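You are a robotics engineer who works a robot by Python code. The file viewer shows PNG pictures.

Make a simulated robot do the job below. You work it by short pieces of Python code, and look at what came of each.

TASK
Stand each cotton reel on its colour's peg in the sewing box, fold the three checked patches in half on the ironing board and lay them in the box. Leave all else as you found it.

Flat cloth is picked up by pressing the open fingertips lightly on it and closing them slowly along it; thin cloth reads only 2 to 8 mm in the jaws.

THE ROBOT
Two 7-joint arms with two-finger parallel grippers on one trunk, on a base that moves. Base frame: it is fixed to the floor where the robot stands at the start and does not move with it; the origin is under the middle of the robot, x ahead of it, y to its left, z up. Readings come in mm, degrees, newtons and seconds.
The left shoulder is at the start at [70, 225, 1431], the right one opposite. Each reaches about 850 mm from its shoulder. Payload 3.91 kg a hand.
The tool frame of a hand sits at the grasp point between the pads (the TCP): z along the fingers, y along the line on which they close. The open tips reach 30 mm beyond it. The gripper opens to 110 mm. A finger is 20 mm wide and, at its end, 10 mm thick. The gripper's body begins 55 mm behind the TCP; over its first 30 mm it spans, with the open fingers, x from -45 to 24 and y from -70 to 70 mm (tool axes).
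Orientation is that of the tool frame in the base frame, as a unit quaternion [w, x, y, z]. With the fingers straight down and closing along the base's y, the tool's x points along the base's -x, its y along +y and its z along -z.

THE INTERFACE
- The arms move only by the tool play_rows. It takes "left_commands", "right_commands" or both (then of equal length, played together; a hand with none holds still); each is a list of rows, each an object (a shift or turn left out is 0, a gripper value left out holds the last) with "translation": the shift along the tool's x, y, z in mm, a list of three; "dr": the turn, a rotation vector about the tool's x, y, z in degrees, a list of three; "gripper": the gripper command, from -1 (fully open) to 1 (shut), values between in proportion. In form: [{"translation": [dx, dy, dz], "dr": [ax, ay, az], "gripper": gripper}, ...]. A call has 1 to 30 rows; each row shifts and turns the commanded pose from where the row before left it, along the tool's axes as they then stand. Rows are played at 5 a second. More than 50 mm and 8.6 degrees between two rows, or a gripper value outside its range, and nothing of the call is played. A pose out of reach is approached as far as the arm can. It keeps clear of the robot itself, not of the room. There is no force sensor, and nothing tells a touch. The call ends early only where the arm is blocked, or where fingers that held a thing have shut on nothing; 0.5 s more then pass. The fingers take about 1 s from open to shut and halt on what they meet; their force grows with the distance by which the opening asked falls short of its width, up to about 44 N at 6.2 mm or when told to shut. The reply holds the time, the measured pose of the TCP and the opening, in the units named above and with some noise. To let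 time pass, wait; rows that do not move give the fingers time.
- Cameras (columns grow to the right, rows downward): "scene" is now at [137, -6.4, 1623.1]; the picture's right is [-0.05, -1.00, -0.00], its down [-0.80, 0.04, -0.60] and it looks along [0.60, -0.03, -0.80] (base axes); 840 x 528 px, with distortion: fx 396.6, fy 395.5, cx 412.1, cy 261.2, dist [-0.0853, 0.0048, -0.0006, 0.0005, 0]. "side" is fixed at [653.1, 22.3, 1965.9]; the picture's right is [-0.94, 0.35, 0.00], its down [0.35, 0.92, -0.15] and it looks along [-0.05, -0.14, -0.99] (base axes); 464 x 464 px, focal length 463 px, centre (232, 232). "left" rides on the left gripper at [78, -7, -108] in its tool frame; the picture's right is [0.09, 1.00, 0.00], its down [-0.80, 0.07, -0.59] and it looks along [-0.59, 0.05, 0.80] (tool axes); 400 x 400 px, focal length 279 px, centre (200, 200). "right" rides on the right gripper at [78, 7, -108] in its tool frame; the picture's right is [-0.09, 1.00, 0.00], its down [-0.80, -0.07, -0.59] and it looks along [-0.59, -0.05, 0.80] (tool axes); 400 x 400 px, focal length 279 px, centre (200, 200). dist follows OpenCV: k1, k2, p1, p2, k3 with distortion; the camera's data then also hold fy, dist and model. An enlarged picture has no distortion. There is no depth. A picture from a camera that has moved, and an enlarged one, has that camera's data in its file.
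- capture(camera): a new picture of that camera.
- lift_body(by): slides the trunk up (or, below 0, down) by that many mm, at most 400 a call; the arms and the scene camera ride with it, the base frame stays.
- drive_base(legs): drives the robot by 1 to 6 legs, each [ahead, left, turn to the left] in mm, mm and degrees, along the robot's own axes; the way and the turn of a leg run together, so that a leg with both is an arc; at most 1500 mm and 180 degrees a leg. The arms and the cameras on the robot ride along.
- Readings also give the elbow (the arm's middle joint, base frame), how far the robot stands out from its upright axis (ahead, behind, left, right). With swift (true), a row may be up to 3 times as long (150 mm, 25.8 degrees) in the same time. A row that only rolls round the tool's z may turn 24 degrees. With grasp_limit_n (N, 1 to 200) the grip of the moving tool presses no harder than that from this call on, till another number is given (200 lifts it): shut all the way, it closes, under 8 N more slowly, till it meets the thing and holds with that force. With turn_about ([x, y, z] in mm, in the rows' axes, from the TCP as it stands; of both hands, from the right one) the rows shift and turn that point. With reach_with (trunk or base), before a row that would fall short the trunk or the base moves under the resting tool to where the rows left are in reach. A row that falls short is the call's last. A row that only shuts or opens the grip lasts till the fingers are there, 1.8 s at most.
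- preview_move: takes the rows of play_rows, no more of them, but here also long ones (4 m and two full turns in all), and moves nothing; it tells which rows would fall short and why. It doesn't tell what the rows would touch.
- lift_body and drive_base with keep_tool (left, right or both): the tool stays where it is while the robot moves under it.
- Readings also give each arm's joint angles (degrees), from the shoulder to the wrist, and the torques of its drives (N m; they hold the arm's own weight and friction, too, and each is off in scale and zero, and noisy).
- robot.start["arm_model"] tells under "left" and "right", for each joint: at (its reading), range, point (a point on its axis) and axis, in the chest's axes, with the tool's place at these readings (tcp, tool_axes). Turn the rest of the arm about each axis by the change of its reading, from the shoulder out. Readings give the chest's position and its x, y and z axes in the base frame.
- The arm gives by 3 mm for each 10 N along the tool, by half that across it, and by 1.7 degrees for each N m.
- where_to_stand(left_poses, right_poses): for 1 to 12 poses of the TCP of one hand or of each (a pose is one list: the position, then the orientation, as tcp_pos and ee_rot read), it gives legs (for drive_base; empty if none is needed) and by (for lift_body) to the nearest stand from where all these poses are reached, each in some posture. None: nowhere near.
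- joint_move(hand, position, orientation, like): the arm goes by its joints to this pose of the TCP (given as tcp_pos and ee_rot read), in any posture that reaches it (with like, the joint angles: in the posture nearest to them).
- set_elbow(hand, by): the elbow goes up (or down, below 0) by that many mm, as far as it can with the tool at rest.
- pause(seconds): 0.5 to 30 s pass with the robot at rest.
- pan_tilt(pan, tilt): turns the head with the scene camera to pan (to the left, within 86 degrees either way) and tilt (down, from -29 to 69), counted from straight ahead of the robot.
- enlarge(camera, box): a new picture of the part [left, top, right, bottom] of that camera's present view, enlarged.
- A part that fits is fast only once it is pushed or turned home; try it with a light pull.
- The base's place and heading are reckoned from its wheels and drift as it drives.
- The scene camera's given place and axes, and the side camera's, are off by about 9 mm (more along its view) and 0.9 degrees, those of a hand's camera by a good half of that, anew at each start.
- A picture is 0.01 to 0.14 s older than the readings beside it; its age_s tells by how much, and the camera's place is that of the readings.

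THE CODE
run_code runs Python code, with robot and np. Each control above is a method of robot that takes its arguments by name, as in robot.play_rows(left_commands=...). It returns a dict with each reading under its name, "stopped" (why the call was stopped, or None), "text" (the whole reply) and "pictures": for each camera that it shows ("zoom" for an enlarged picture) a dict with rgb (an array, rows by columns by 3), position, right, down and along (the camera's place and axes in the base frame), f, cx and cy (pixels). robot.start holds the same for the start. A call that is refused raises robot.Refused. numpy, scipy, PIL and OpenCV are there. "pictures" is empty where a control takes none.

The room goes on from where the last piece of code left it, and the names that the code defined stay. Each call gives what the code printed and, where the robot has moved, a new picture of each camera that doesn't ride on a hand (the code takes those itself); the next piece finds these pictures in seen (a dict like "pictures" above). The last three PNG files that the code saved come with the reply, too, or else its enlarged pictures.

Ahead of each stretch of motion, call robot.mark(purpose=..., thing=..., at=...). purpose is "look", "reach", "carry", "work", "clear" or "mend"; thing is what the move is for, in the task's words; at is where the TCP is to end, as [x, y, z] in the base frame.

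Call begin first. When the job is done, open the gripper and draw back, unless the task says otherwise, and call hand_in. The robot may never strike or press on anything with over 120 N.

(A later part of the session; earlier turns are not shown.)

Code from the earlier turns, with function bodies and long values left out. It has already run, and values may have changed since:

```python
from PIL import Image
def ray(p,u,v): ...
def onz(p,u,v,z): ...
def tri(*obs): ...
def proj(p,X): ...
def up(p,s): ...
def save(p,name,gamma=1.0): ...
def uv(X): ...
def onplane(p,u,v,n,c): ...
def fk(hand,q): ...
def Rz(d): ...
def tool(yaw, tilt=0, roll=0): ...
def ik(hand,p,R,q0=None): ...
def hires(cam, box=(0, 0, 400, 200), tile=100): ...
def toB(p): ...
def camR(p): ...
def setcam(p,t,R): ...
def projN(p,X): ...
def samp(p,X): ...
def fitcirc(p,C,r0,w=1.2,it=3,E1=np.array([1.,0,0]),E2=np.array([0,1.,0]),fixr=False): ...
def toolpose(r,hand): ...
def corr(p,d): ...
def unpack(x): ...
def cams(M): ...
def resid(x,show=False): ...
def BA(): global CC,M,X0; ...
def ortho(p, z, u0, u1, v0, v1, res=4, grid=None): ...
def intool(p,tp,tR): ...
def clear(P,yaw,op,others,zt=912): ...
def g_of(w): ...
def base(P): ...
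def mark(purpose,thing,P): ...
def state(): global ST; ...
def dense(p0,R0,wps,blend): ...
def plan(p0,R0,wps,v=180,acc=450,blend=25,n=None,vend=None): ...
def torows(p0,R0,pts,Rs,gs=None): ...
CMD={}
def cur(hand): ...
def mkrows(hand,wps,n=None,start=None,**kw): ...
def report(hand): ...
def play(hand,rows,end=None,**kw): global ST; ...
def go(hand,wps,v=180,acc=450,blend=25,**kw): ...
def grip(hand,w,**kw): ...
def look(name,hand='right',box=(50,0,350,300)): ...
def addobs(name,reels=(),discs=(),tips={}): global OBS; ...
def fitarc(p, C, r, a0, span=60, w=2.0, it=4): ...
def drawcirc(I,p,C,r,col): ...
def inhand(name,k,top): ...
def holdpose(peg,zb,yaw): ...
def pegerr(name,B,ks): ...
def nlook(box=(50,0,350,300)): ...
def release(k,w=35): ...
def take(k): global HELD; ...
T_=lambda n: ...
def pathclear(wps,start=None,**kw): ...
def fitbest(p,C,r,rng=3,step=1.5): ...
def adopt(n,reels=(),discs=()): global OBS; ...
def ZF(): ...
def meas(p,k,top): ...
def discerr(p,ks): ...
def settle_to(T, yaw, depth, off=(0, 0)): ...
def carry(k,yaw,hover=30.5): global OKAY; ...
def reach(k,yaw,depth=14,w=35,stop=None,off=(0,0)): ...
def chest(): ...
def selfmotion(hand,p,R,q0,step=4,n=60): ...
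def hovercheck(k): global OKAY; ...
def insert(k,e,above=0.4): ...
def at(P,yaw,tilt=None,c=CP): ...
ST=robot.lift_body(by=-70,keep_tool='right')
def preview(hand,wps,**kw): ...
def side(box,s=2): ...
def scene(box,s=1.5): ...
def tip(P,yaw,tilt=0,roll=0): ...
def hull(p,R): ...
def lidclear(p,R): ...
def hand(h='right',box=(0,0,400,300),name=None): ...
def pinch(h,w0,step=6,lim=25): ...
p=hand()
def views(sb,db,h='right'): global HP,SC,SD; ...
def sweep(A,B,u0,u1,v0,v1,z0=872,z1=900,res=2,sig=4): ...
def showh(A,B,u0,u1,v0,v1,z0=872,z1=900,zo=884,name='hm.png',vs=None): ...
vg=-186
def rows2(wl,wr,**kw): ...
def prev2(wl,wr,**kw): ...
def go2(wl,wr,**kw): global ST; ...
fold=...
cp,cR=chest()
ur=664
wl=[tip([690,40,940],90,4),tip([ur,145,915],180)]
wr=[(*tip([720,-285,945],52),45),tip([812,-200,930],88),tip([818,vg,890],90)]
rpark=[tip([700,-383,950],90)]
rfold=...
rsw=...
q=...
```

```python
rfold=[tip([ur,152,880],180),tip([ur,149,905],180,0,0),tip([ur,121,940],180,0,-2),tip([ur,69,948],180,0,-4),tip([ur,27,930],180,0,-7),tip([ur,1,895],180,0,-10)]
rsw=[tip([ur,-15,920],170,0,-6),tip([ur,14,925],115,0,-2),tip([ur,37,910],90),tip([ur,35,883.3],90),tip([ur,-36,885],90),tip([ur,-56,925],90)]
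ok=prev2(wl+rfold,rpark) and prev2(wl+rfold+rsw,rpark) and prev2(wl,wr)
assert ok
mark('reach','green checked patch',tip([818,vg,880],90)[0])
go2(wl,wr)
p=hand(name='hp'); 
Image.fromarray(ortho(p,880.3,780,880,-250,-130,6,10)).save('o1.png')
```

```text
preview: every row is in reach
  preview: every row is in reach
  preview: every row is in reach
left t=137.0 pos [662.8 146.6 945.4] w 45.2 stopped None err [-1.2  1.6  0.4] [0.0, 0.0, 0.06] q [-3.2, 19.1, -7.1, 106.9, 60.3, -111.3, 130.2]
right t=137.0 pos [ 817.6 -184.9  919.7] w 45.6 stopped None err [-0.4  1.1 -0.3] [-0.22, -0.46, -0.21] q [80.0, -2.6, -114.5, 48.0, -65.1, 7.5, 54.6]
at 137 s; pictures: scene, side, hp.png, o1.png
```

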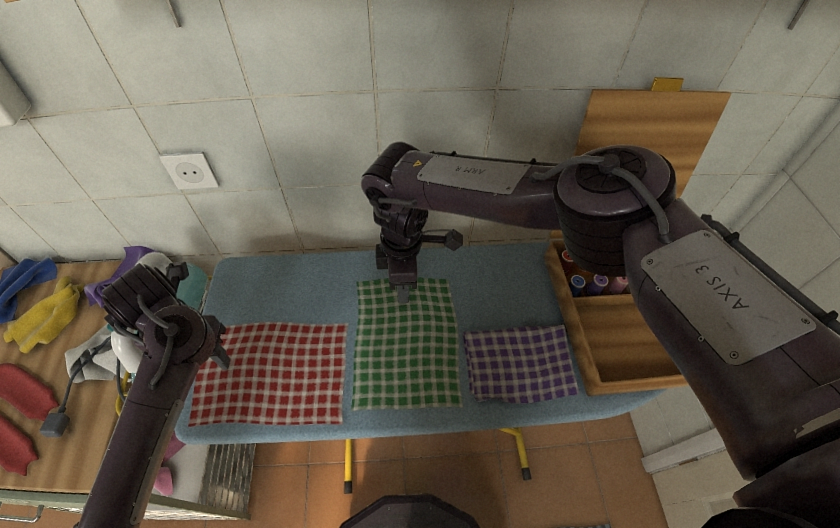

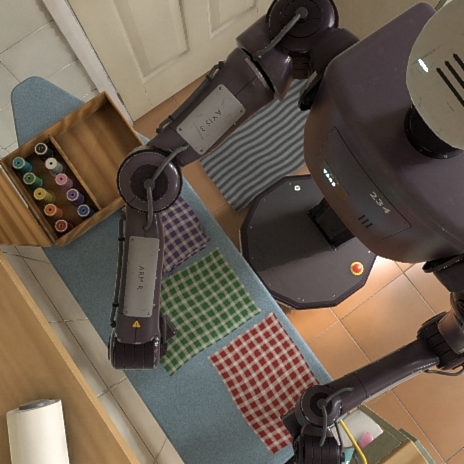

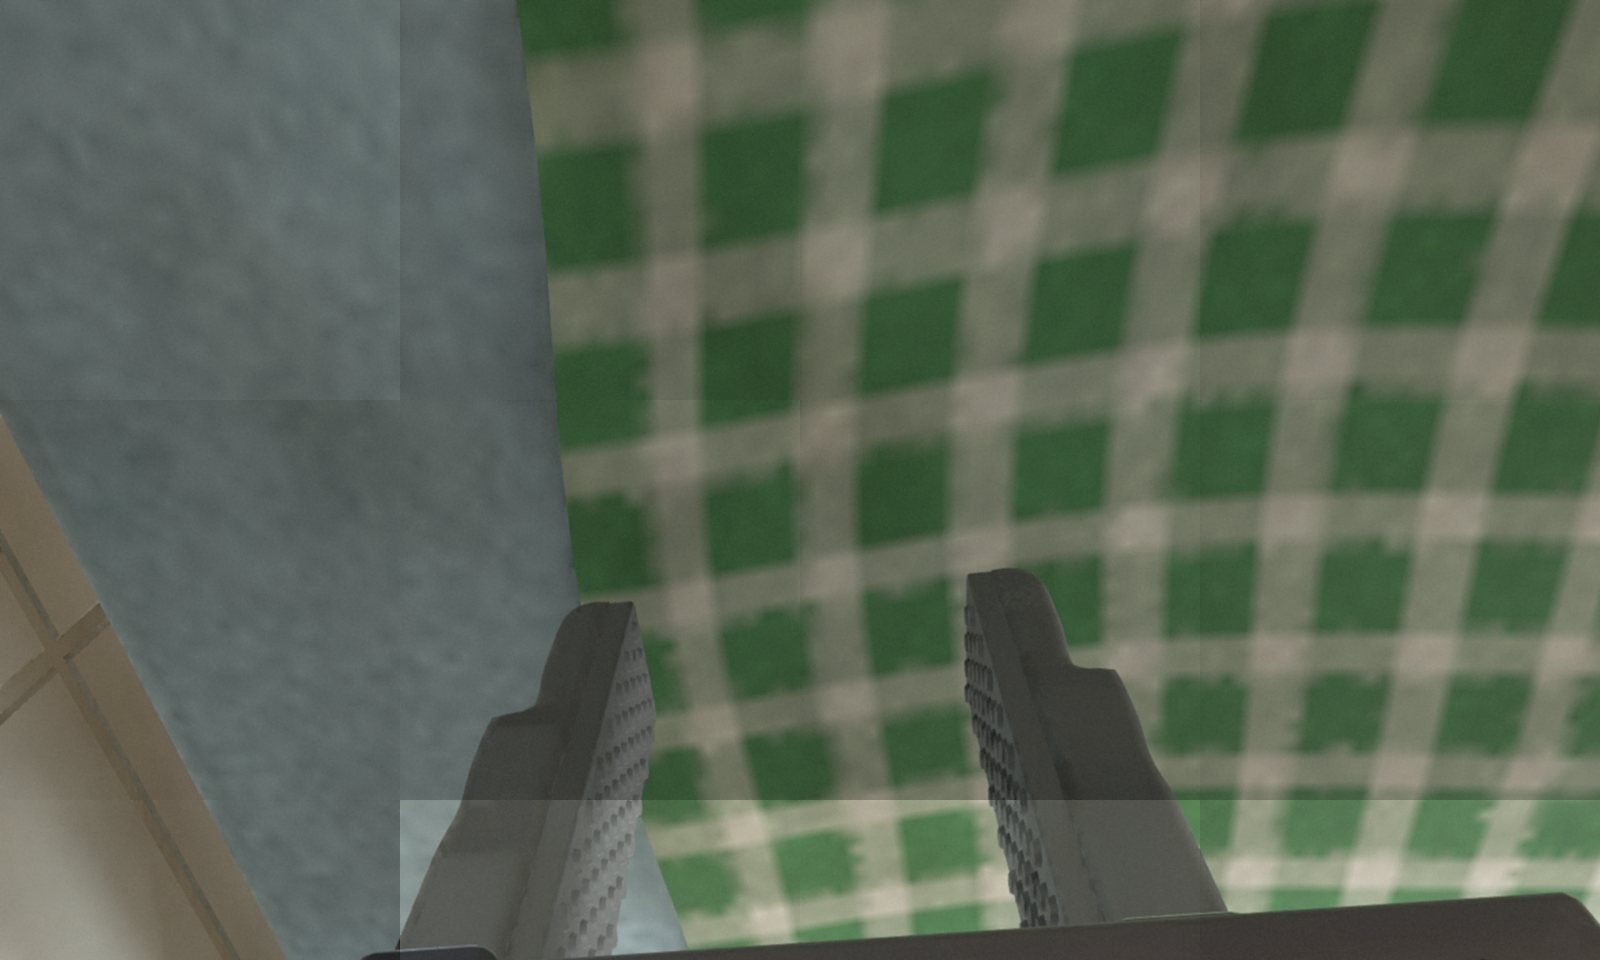

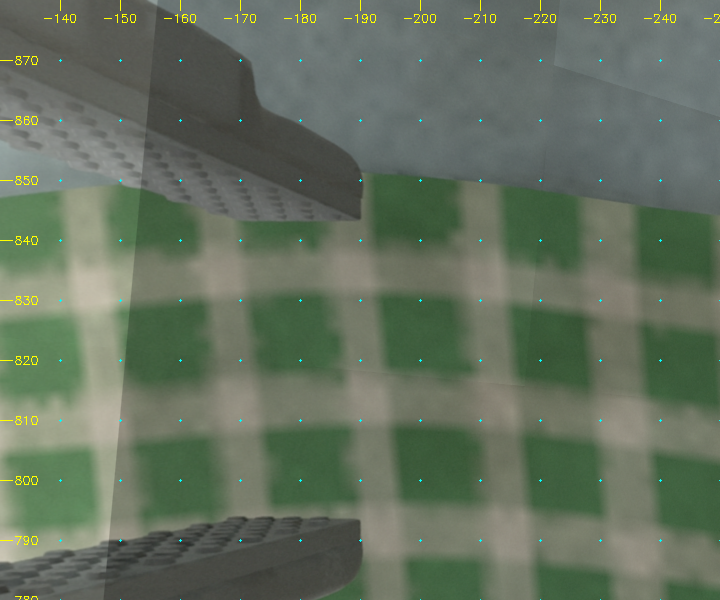

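```python
go('right',[tip([819.5,vg,877.8],90)],v=35)
pinch('right',45)
assert 1.2<ST['right_width']<8
SC=scene([330,260,490,430],1.5); save(SC,'sc0.png',0.8)
mark('work','green checked patch',fold[-1][0])
go('right',fold,v=100,blend=25)
views([330,280,490,450],[120,235,270,385])
```

```text
right t=137.7 pos [ 819.1 -184.8  910.7] w 45.6 stopped None err [-0.4  1.2  2.9] [-0.13, -0.39, -0.21] q [78.7, -3.9, -115.3, 44.8, -64.3, 8.2, 53.3]
right t=141.8 pos [ 821.4 -184.9  910.7] w 2.3 stopped None err [1.9 1.1 2.9] [-0.22, -0.46, -0.3] q [78.7, -3.9, -115.2, 44.6, -64.2, 8.1, 53.2]
right t=144.9 pos [ 652.  -185.2  922.3] w 2.3 stopped None err [-0.   0.8 -0.7] [-0.28, -0.04, -0.19] q [79.2, 7.8, -120.8, 104.8, -65.4, -48.3, 97.7]
at 145 s; pictures: scene, side, hp.png, sc.png, sd.png
```

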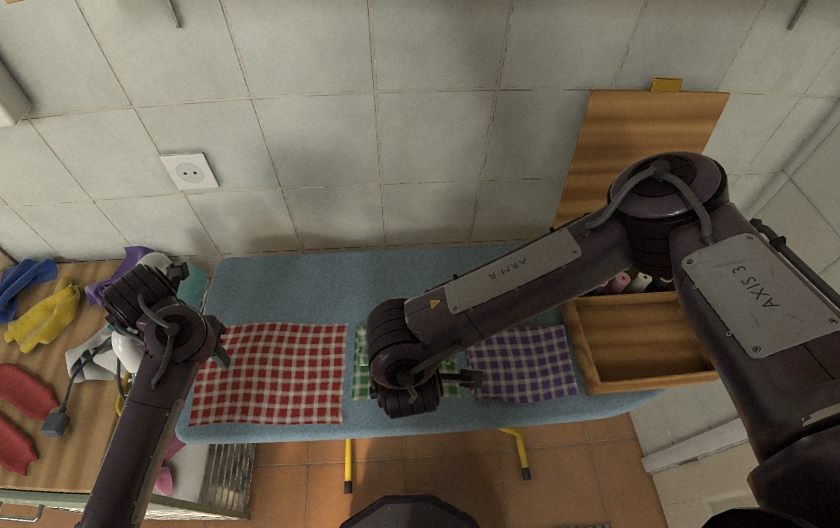

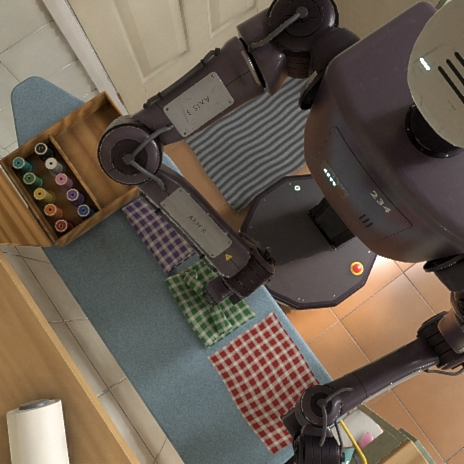

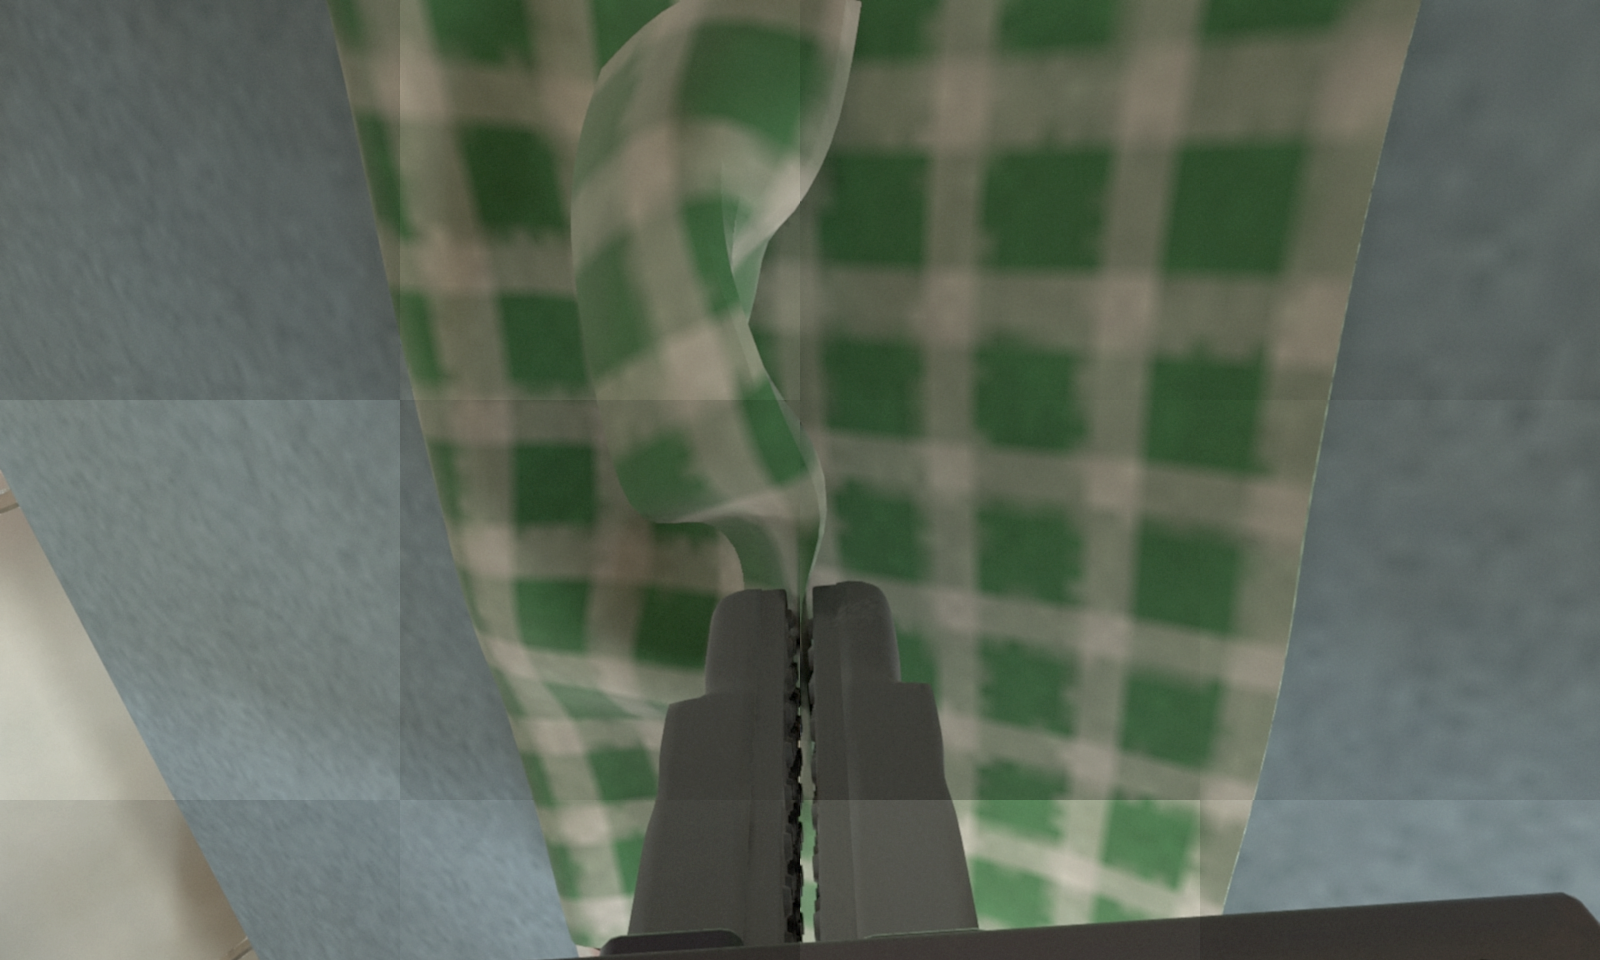

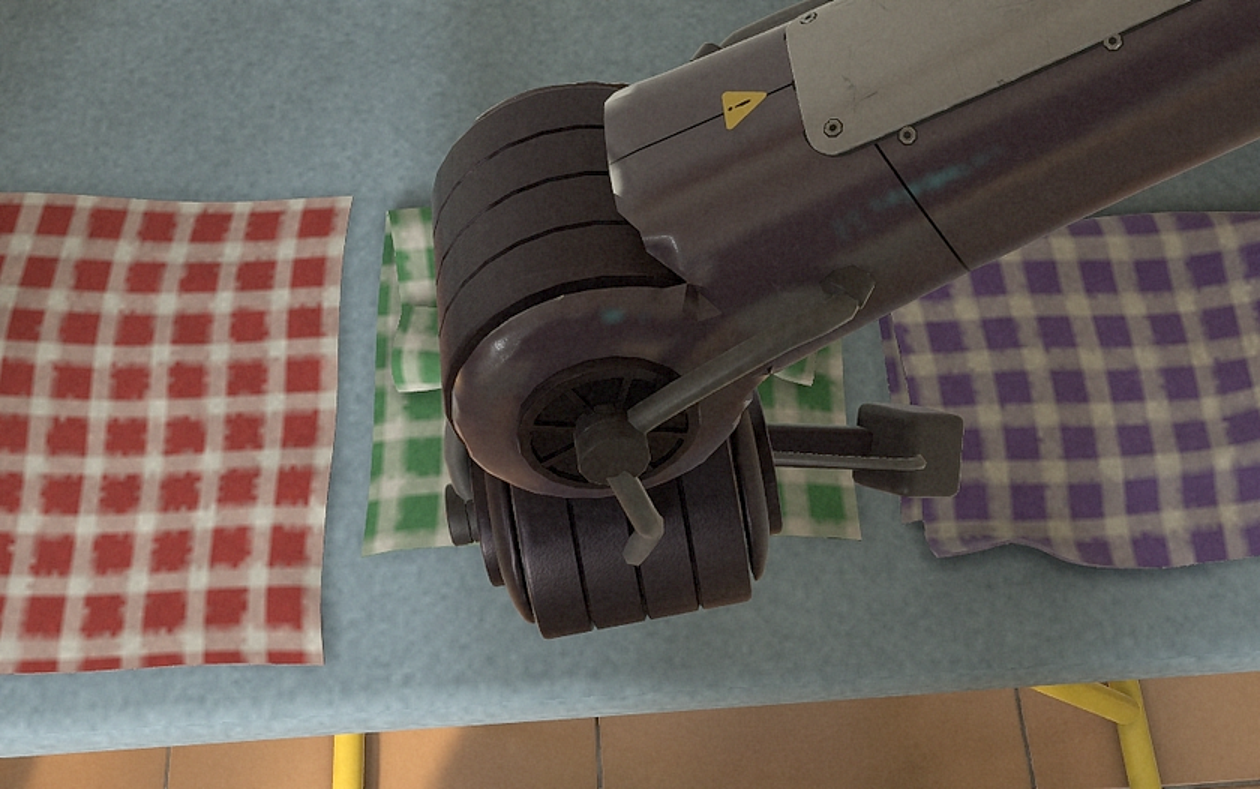

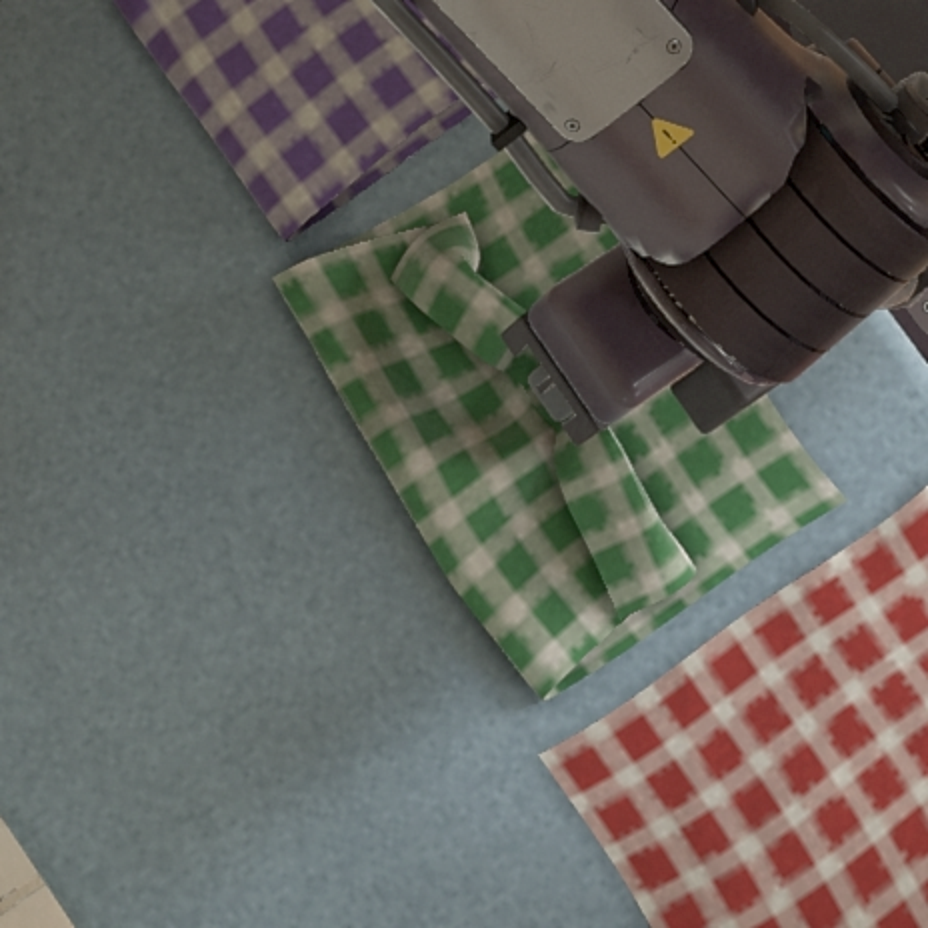

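```python
print('near',onz(SC,362,554,880),onz(SC,861,540,880),onz(HP,1310,520,880))
p0,R0=cur('right')
a=tip([659,vg,899],90,0,-30); b=tip([646,vg,910],90,0,-28)
rows=torows(p0,R0,[a[0],a[0]+[-2,0,2],a[0]+[-6,0,5],b[0]],[a[1],a[1],a[1],b[1]],[None,g_of(40),None,None])
w=[tip([642,vg,928],98,0,-22),(*tip([680,vg,935],155,0,-4),95),tip([704,vg,905],180)]
rows+=mkrows('right',w,start=b,blend=15)
print(robot.preview_move(right_commands=rows)['text'])
mark('reach','green checked patch',tip([704,vg,883],180)[0])
play('right',rows,w[-1])
views([330,280,490,450],[120,235,270,385])
showh(HP,SC,590,750,-290,-80)
```

```text
near [605.2 -90.1 880. ] [ 601.2 -273.2  880. ] [ 605.2 -206.   880. ]
every row is in reach
right t=149.1 pos [ 703.4 -184.8  934.8] w 94.6 stopped None err [-0.6  1.2 -0.2] [-0.44, 0.17, 0.17] q [94.6, 3.6, -128.4, 87.3, -52.5, 6.1, -6.1]
        600   608   616   624   632   640   648   656   664   672   680   688   696   704   712   720   728   736   744
 -105     -     - 872.0     - 881.5     -     -     -     -     -     -     - 882.5 883.0 886.5 889.5 893.0     -     -
 -125     -     -     - 880.5 881.0 881.0 880.5 880.5 880.5     -     - 873.5 874.5     -     -     -     -     -     -
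 -145     -     -     -     - 880.5 880.5 880.0 880.5 880.5 880.5 880.5 880.5 881.0 882.0 886.0 887.0     -     -     -
 -165     -     -     -     - 881.5 881.5 881.5 882.0 882.5 883.0 884.0 885.5 886.0 886.5     -     -     -     -     -
 -185     -     -     -     - 874.0 884.0 882.0 881.5 881.5 882.0 882.0 882.0 882.5 883.0     -     -     - 879.5     -
 -205     -     -     -     - 884.0 883.0 881.0 881.5 881.0 881.0 880.5 880.0 880.5 881.0     -     -     -     -     -
 -225     - 880.0     - 878.5 880.5 880.5 881.0 881.5 881.5 881.0 880.5 880.0 880.5 881.0 885.5 890.0 890.0     -     -
 -245     - 880.5     - 879.5 880.5 880.5 880.0 880.5 881.0     -     -     -     -     -     -     -     -     -     -
 -265     -     -     -     -     -     -     -     -     -     -     - 881.0 882.0 883.5     - 891.0 892.5     -     -
at 149 s; pictures: scene, side, sc.png, sd.png, hm.png
```

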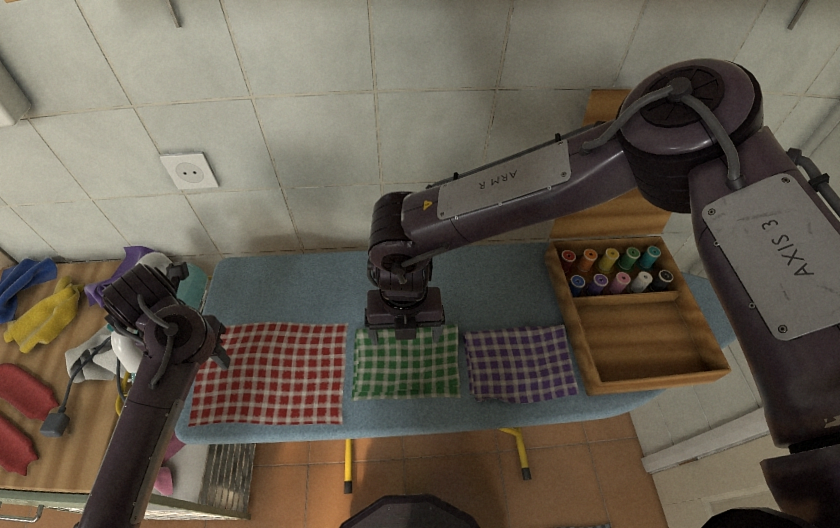

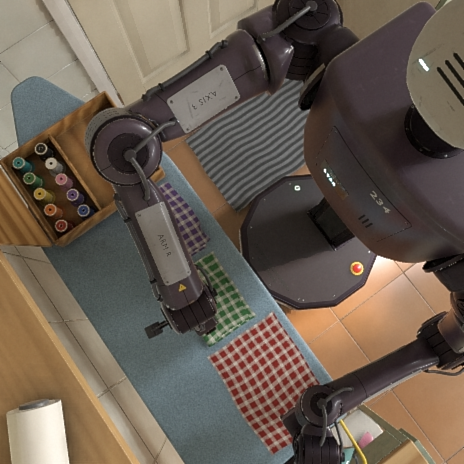

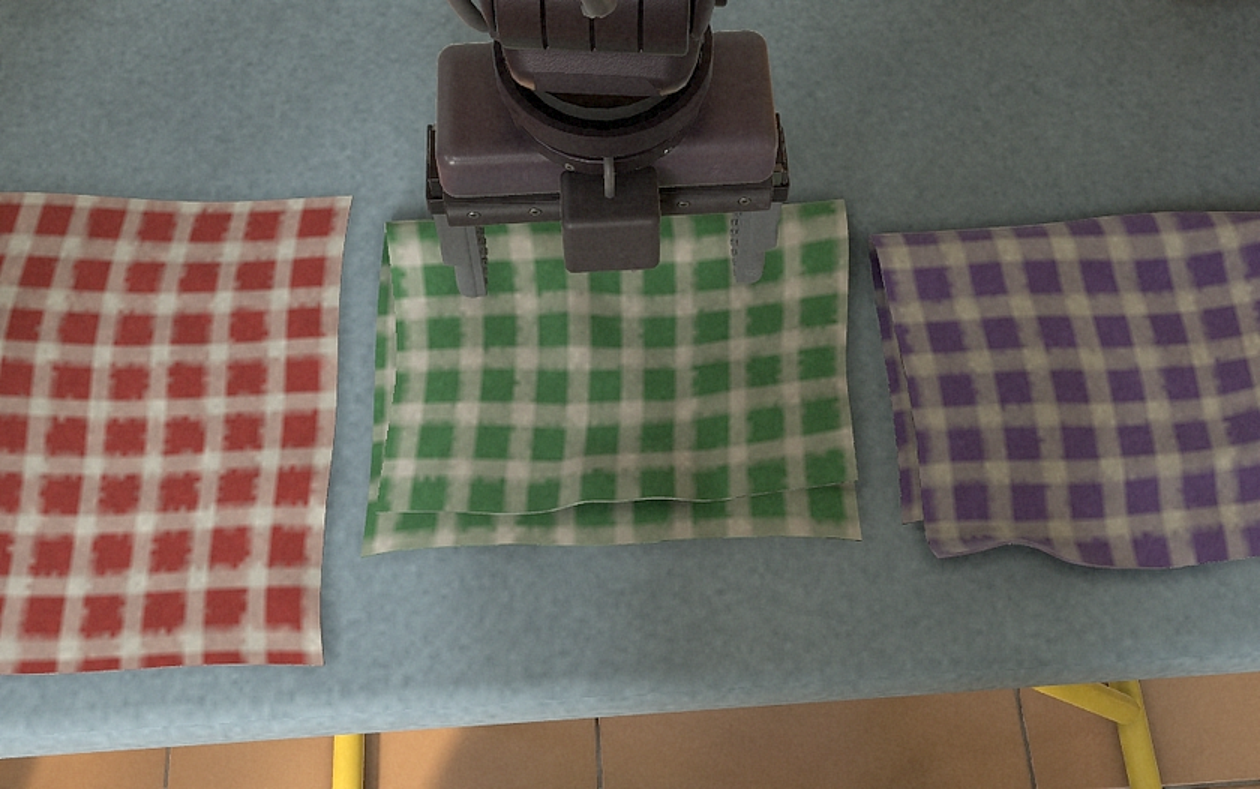

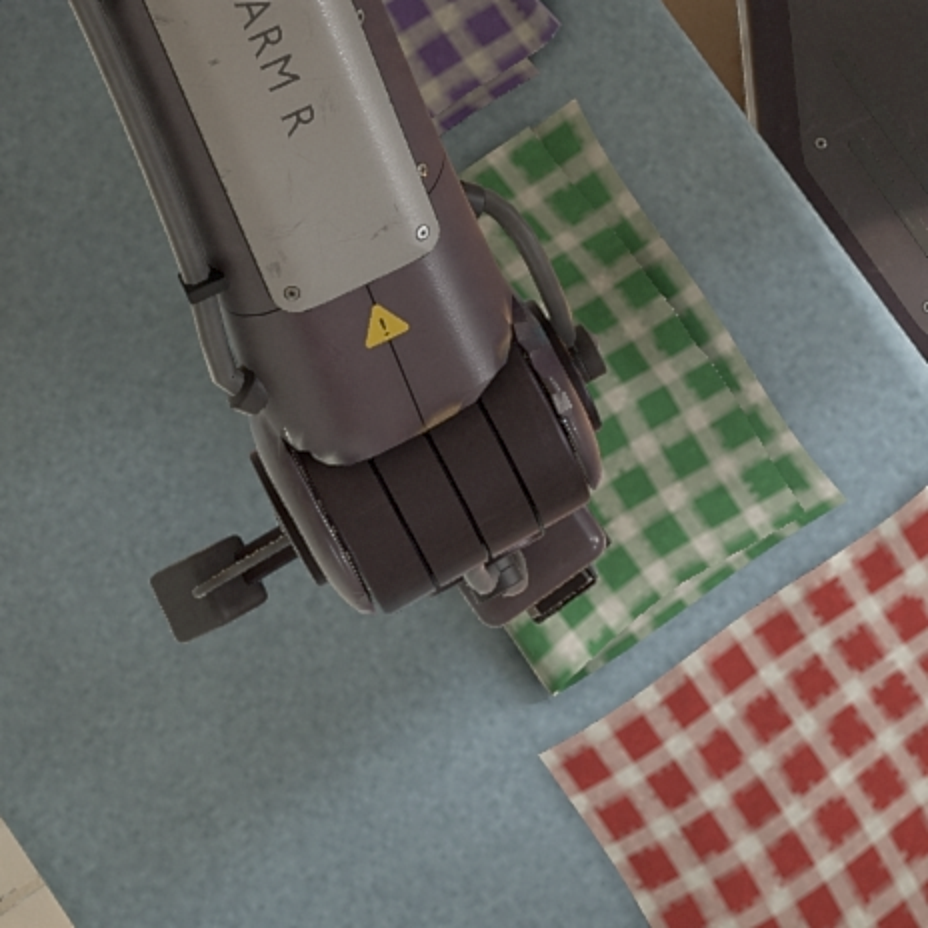

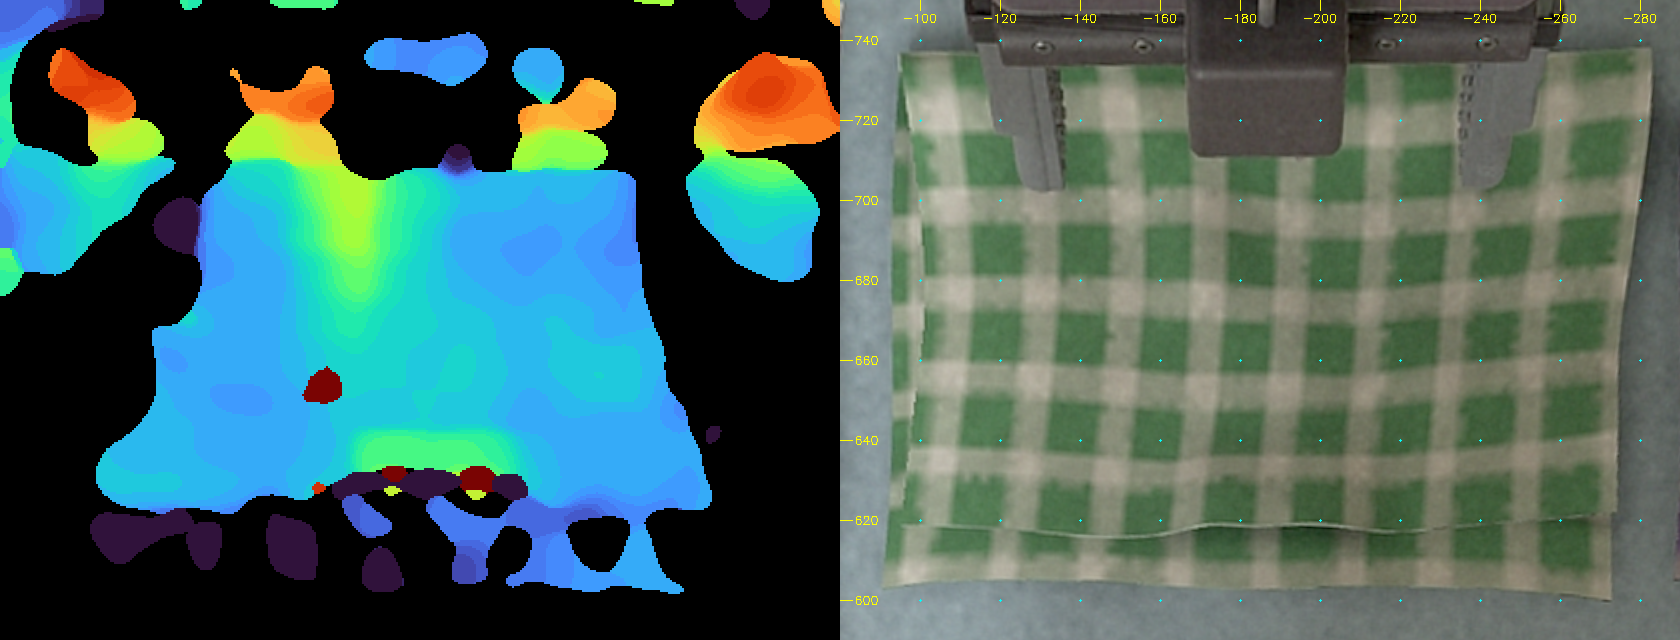

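```python
mark('work','green checked patch',tip([650,vg,881],180)[0])
go('right',[tip([668,vg,893],180),tip([665,vg,880.6],180)],v=60,blend=8)
go('right',[tip([650,vg,880.6],180)],v=25)
views([330,280,490,450],[120,235,270,385])
Image.fromarray(ortho(SC,881,580,760,-300,-80,4,20)).save('o1.png')
```

```text
right t=150.6 pos [ 665.4 -185.1  911.5] w 94.2 stopped None err [0.4 0.9 0.9] [-0.23, 0.03, 0.06] q [91.4, 4.0, -128.9, 91.9, -51.3, 0.0, -2.7]
right t=151.8 pos [ 650.7 -185.2  911.3] w 94.6 stopped None err [0.7 0.8 0.7] [-0.14, -0.21, -0.07] q [89.6, 5.9, -126.4, 94.5, -53.7, -3.4, -2.3]
at 152 s; pictures: scene, side, sc.png, sd.png, o1.png
```

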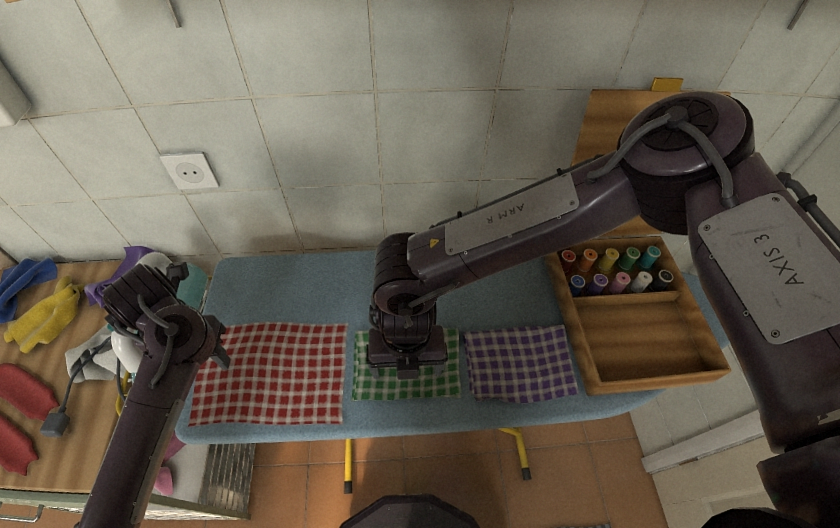

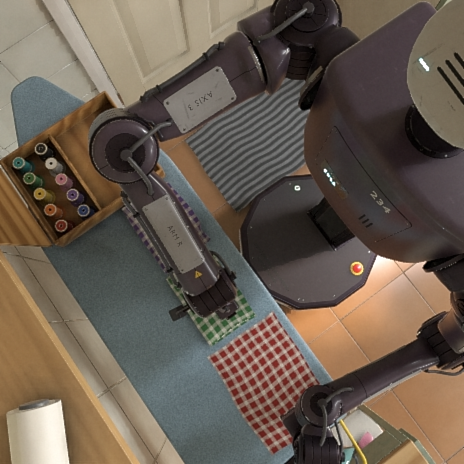

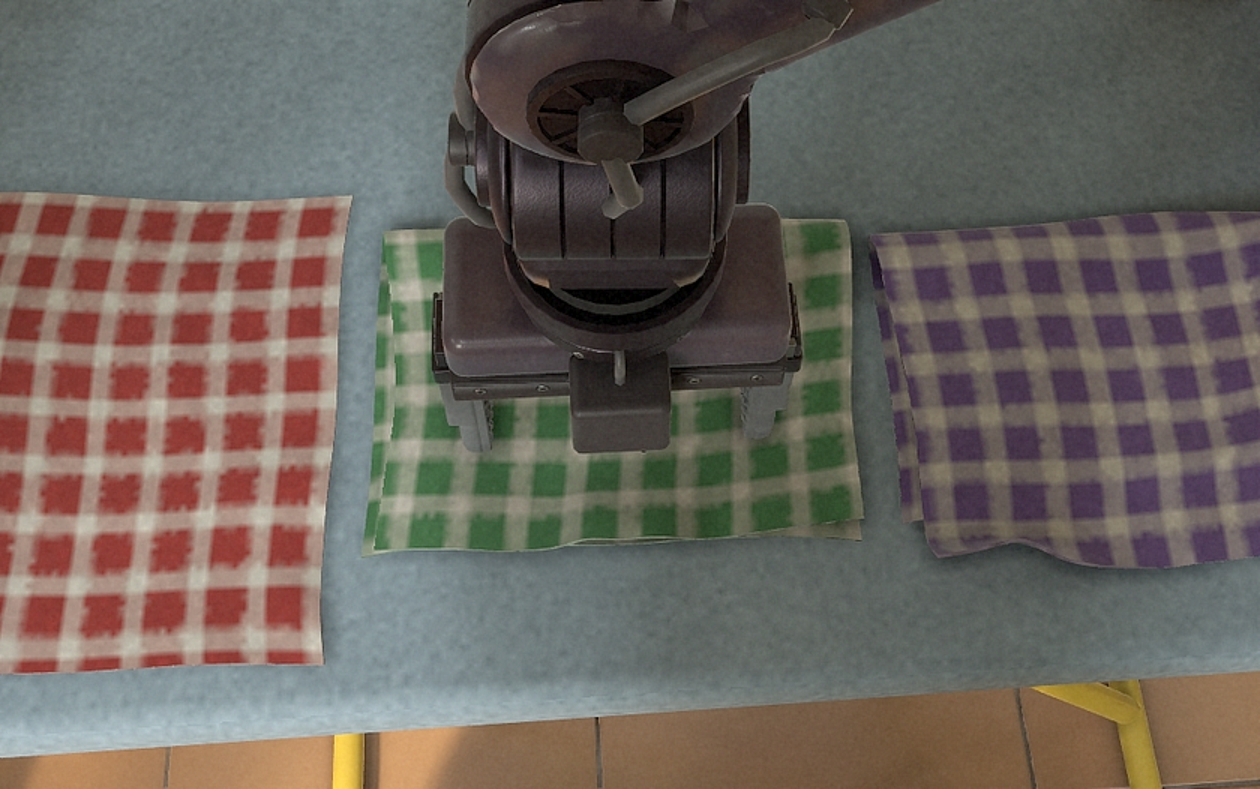

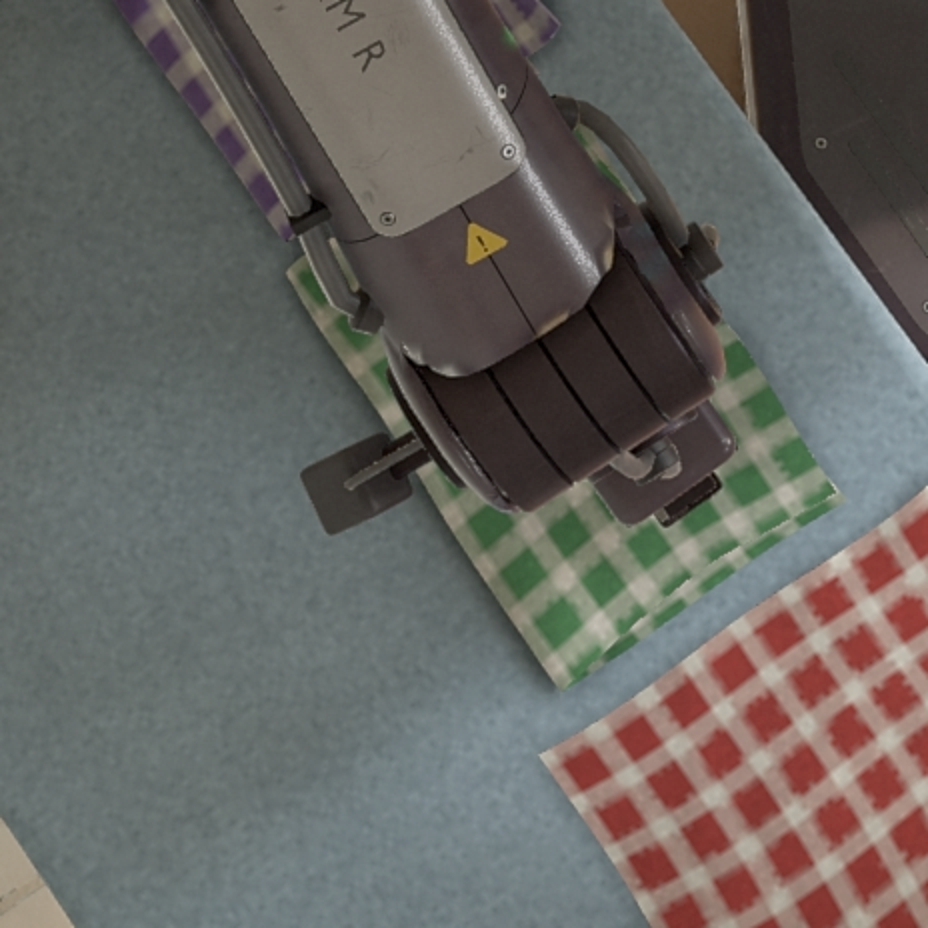

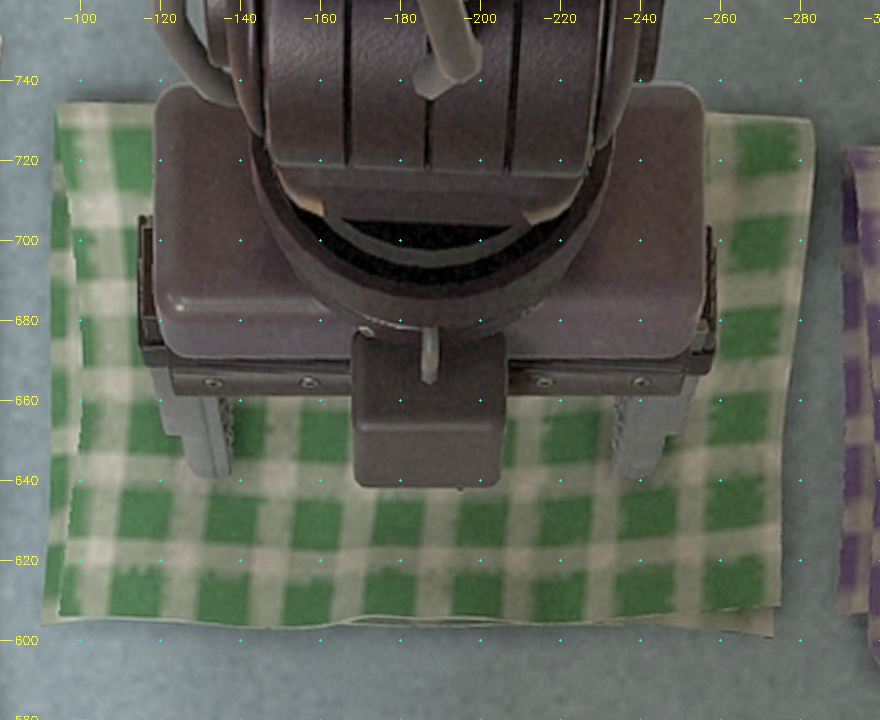

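```python
vp=-383
w=[tip([650,vg-3,905],180),tip([645,vp,905],180),tip([645,vp,880.6],180)]
w3=[tip([662,vp,880.6],180),tip([664,vp,905],178),tip([720,vp,925],90)]
assert preview('right',w+w3)
mark('reach','purple checked patch',w[-1][0])
go('right',w[:2]+[tip([645,vp,886],180)],blend=14)
mark('work','purple checked patch',w3[0][0])
p0,R0=cur('right')
pts=[tip([645,vp,z],180)[0] for z in (882.5,880.6,880.6)]+[tip([u,vp,880.6],180)[0] for u in (648,653,658,662,662)]
play('right',torows(p0,R0,pts,[R0]*len(pts)),(pts[-1],R0))
mark('reach','purple checked patch',tip([722,vp,881],90)[0])
go('right',[tip([663,vp,903],178),(*tip([722,vp,918],90),42)],blend=12)
views([440,270,600,440],[70,170,220,320])
Image.fromarray(ortho(SC,881,570,760,-500,-270,4,20)).save('o1.png')
```

```text
preview: every row is in reach
right t=154.7 pos [ 646.2 -382.3  915.3] w 94.6 stopped None err [ 1.2  0.7 -0.7] [-0.24, -0.08, 0.06] q [87.3, 45.3, -123.9, 108.6, -56.2, -13.0, -30.1]
right t=156.4 pos [ 662.2 -381.5  911.4] w 94.6 stopped None err [0.2 1.5 0.8] [-0.11, 0.01, -0.05] q [86.7, 43.7, -123.2, 104.9, -55.9, -11.2, -31.6]
right t=159.9 pos [ 722.8 -381.6  948.1] w 41.8 stopped None err [0.8 1.4 0.1] [-0.23, 0.11, -0.05] q [82.2, 42.9, -107.5, 95.3, -67.9, -7.9, 51.6]
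at 160 s; pictures: scene, side, sc.png, sd.png, o1.png
```

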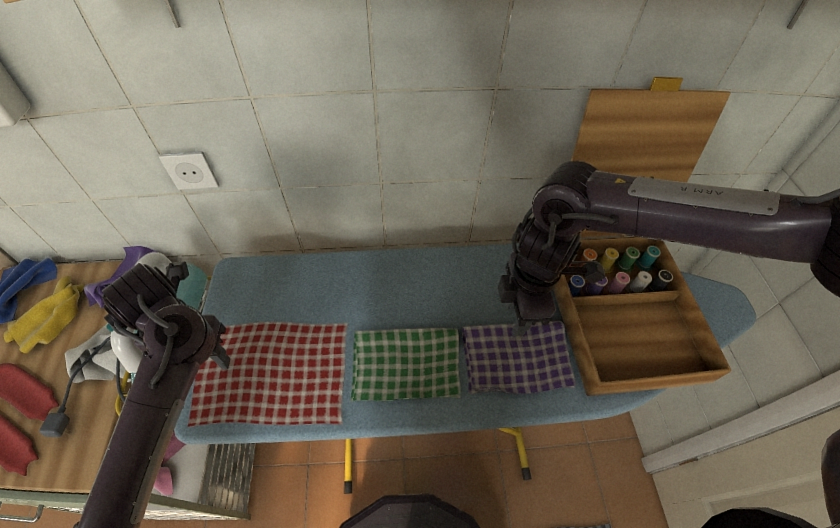

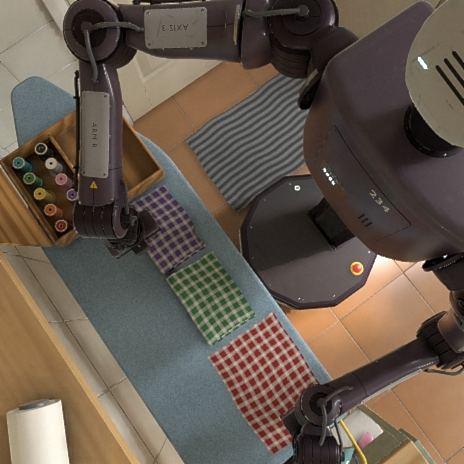

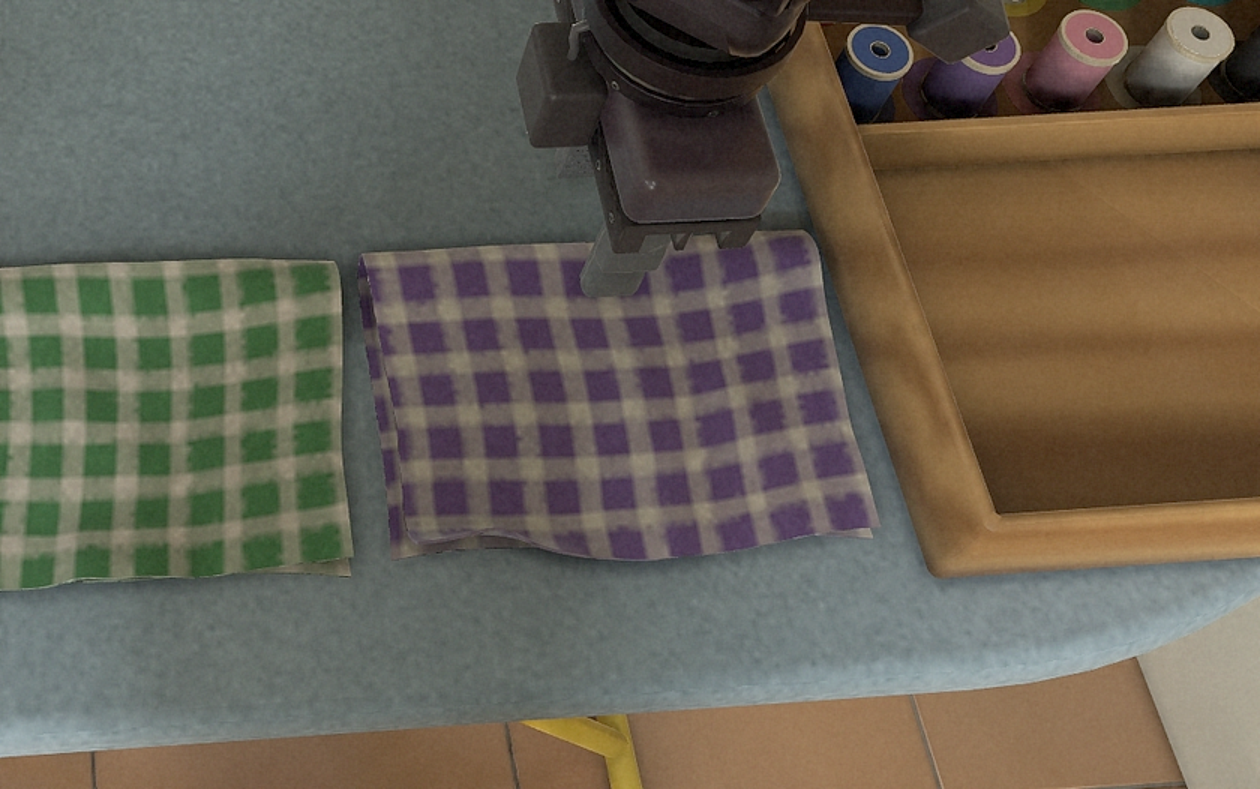

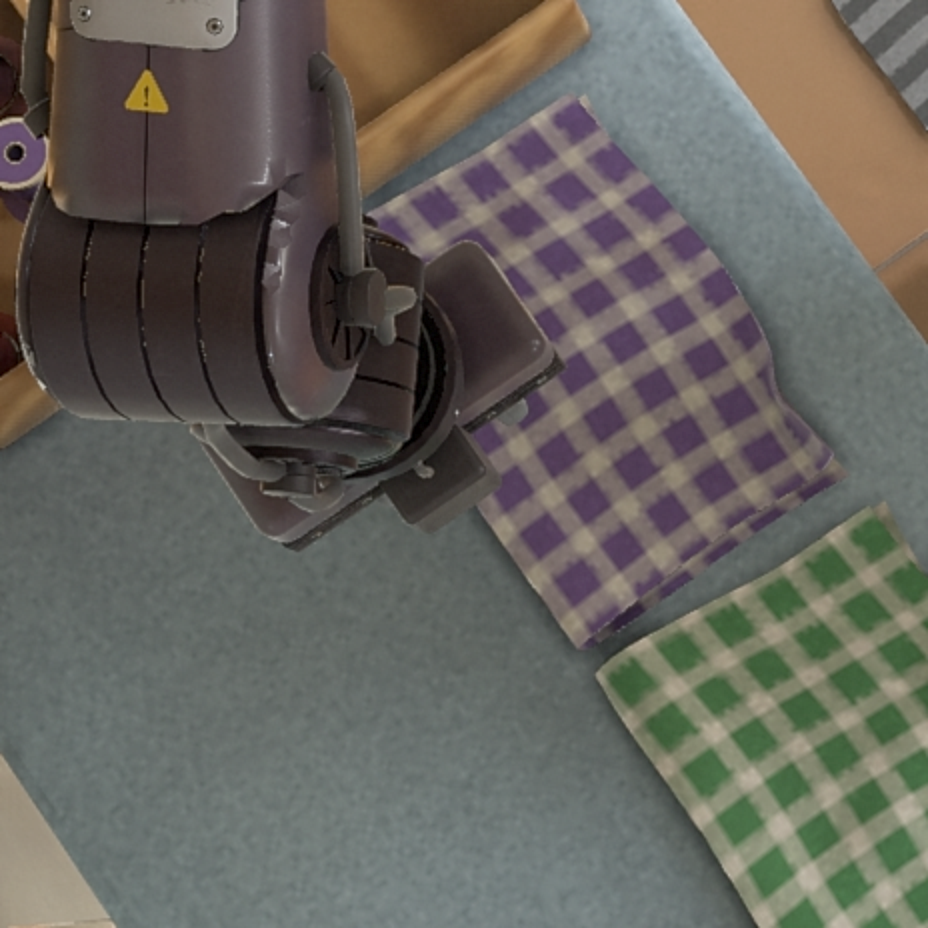

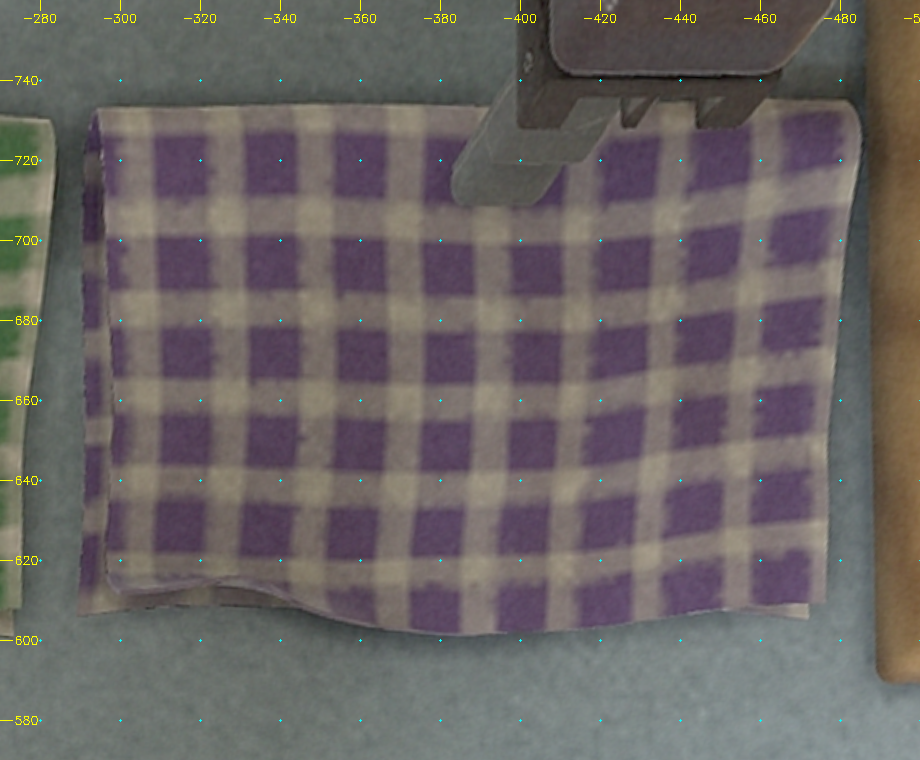

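```python
CMD['left']=(CMD['left'][0]+np.array([-0.8,1.2,0.3]),CMD['left'][1])
mark('reach','red checked patch',tip([ur,152,880],180)[0])
go('left',[tip([ur,152,890],180)],v=80)
p=hand('left',name='hp')
tp,tR=toolpose(ST,'left'); print([projN(p,tp+tR@np.array(X)) for X in [(9.6,-23.2,29.5),(9.6,23.2,29.5)]])
Image.fromarray(ortho(p,880.3,610,720,100,210,6,10)).save('o1.png')
```

```text
left t=160.8 pos [663.5 151.7 919.9] w 45.2 stopped None err [-0.5 -0.3 -0.1] [0.01, 0.11, -0.07] q [-3.1, 14.6, -4.2, 102.6, 61.1, -106.4, 125.2]
[array([633.2, 593.5]), array([973.2, 620.8])]
at 161 s; pictures: scene, side, hp.png, o1.png
```

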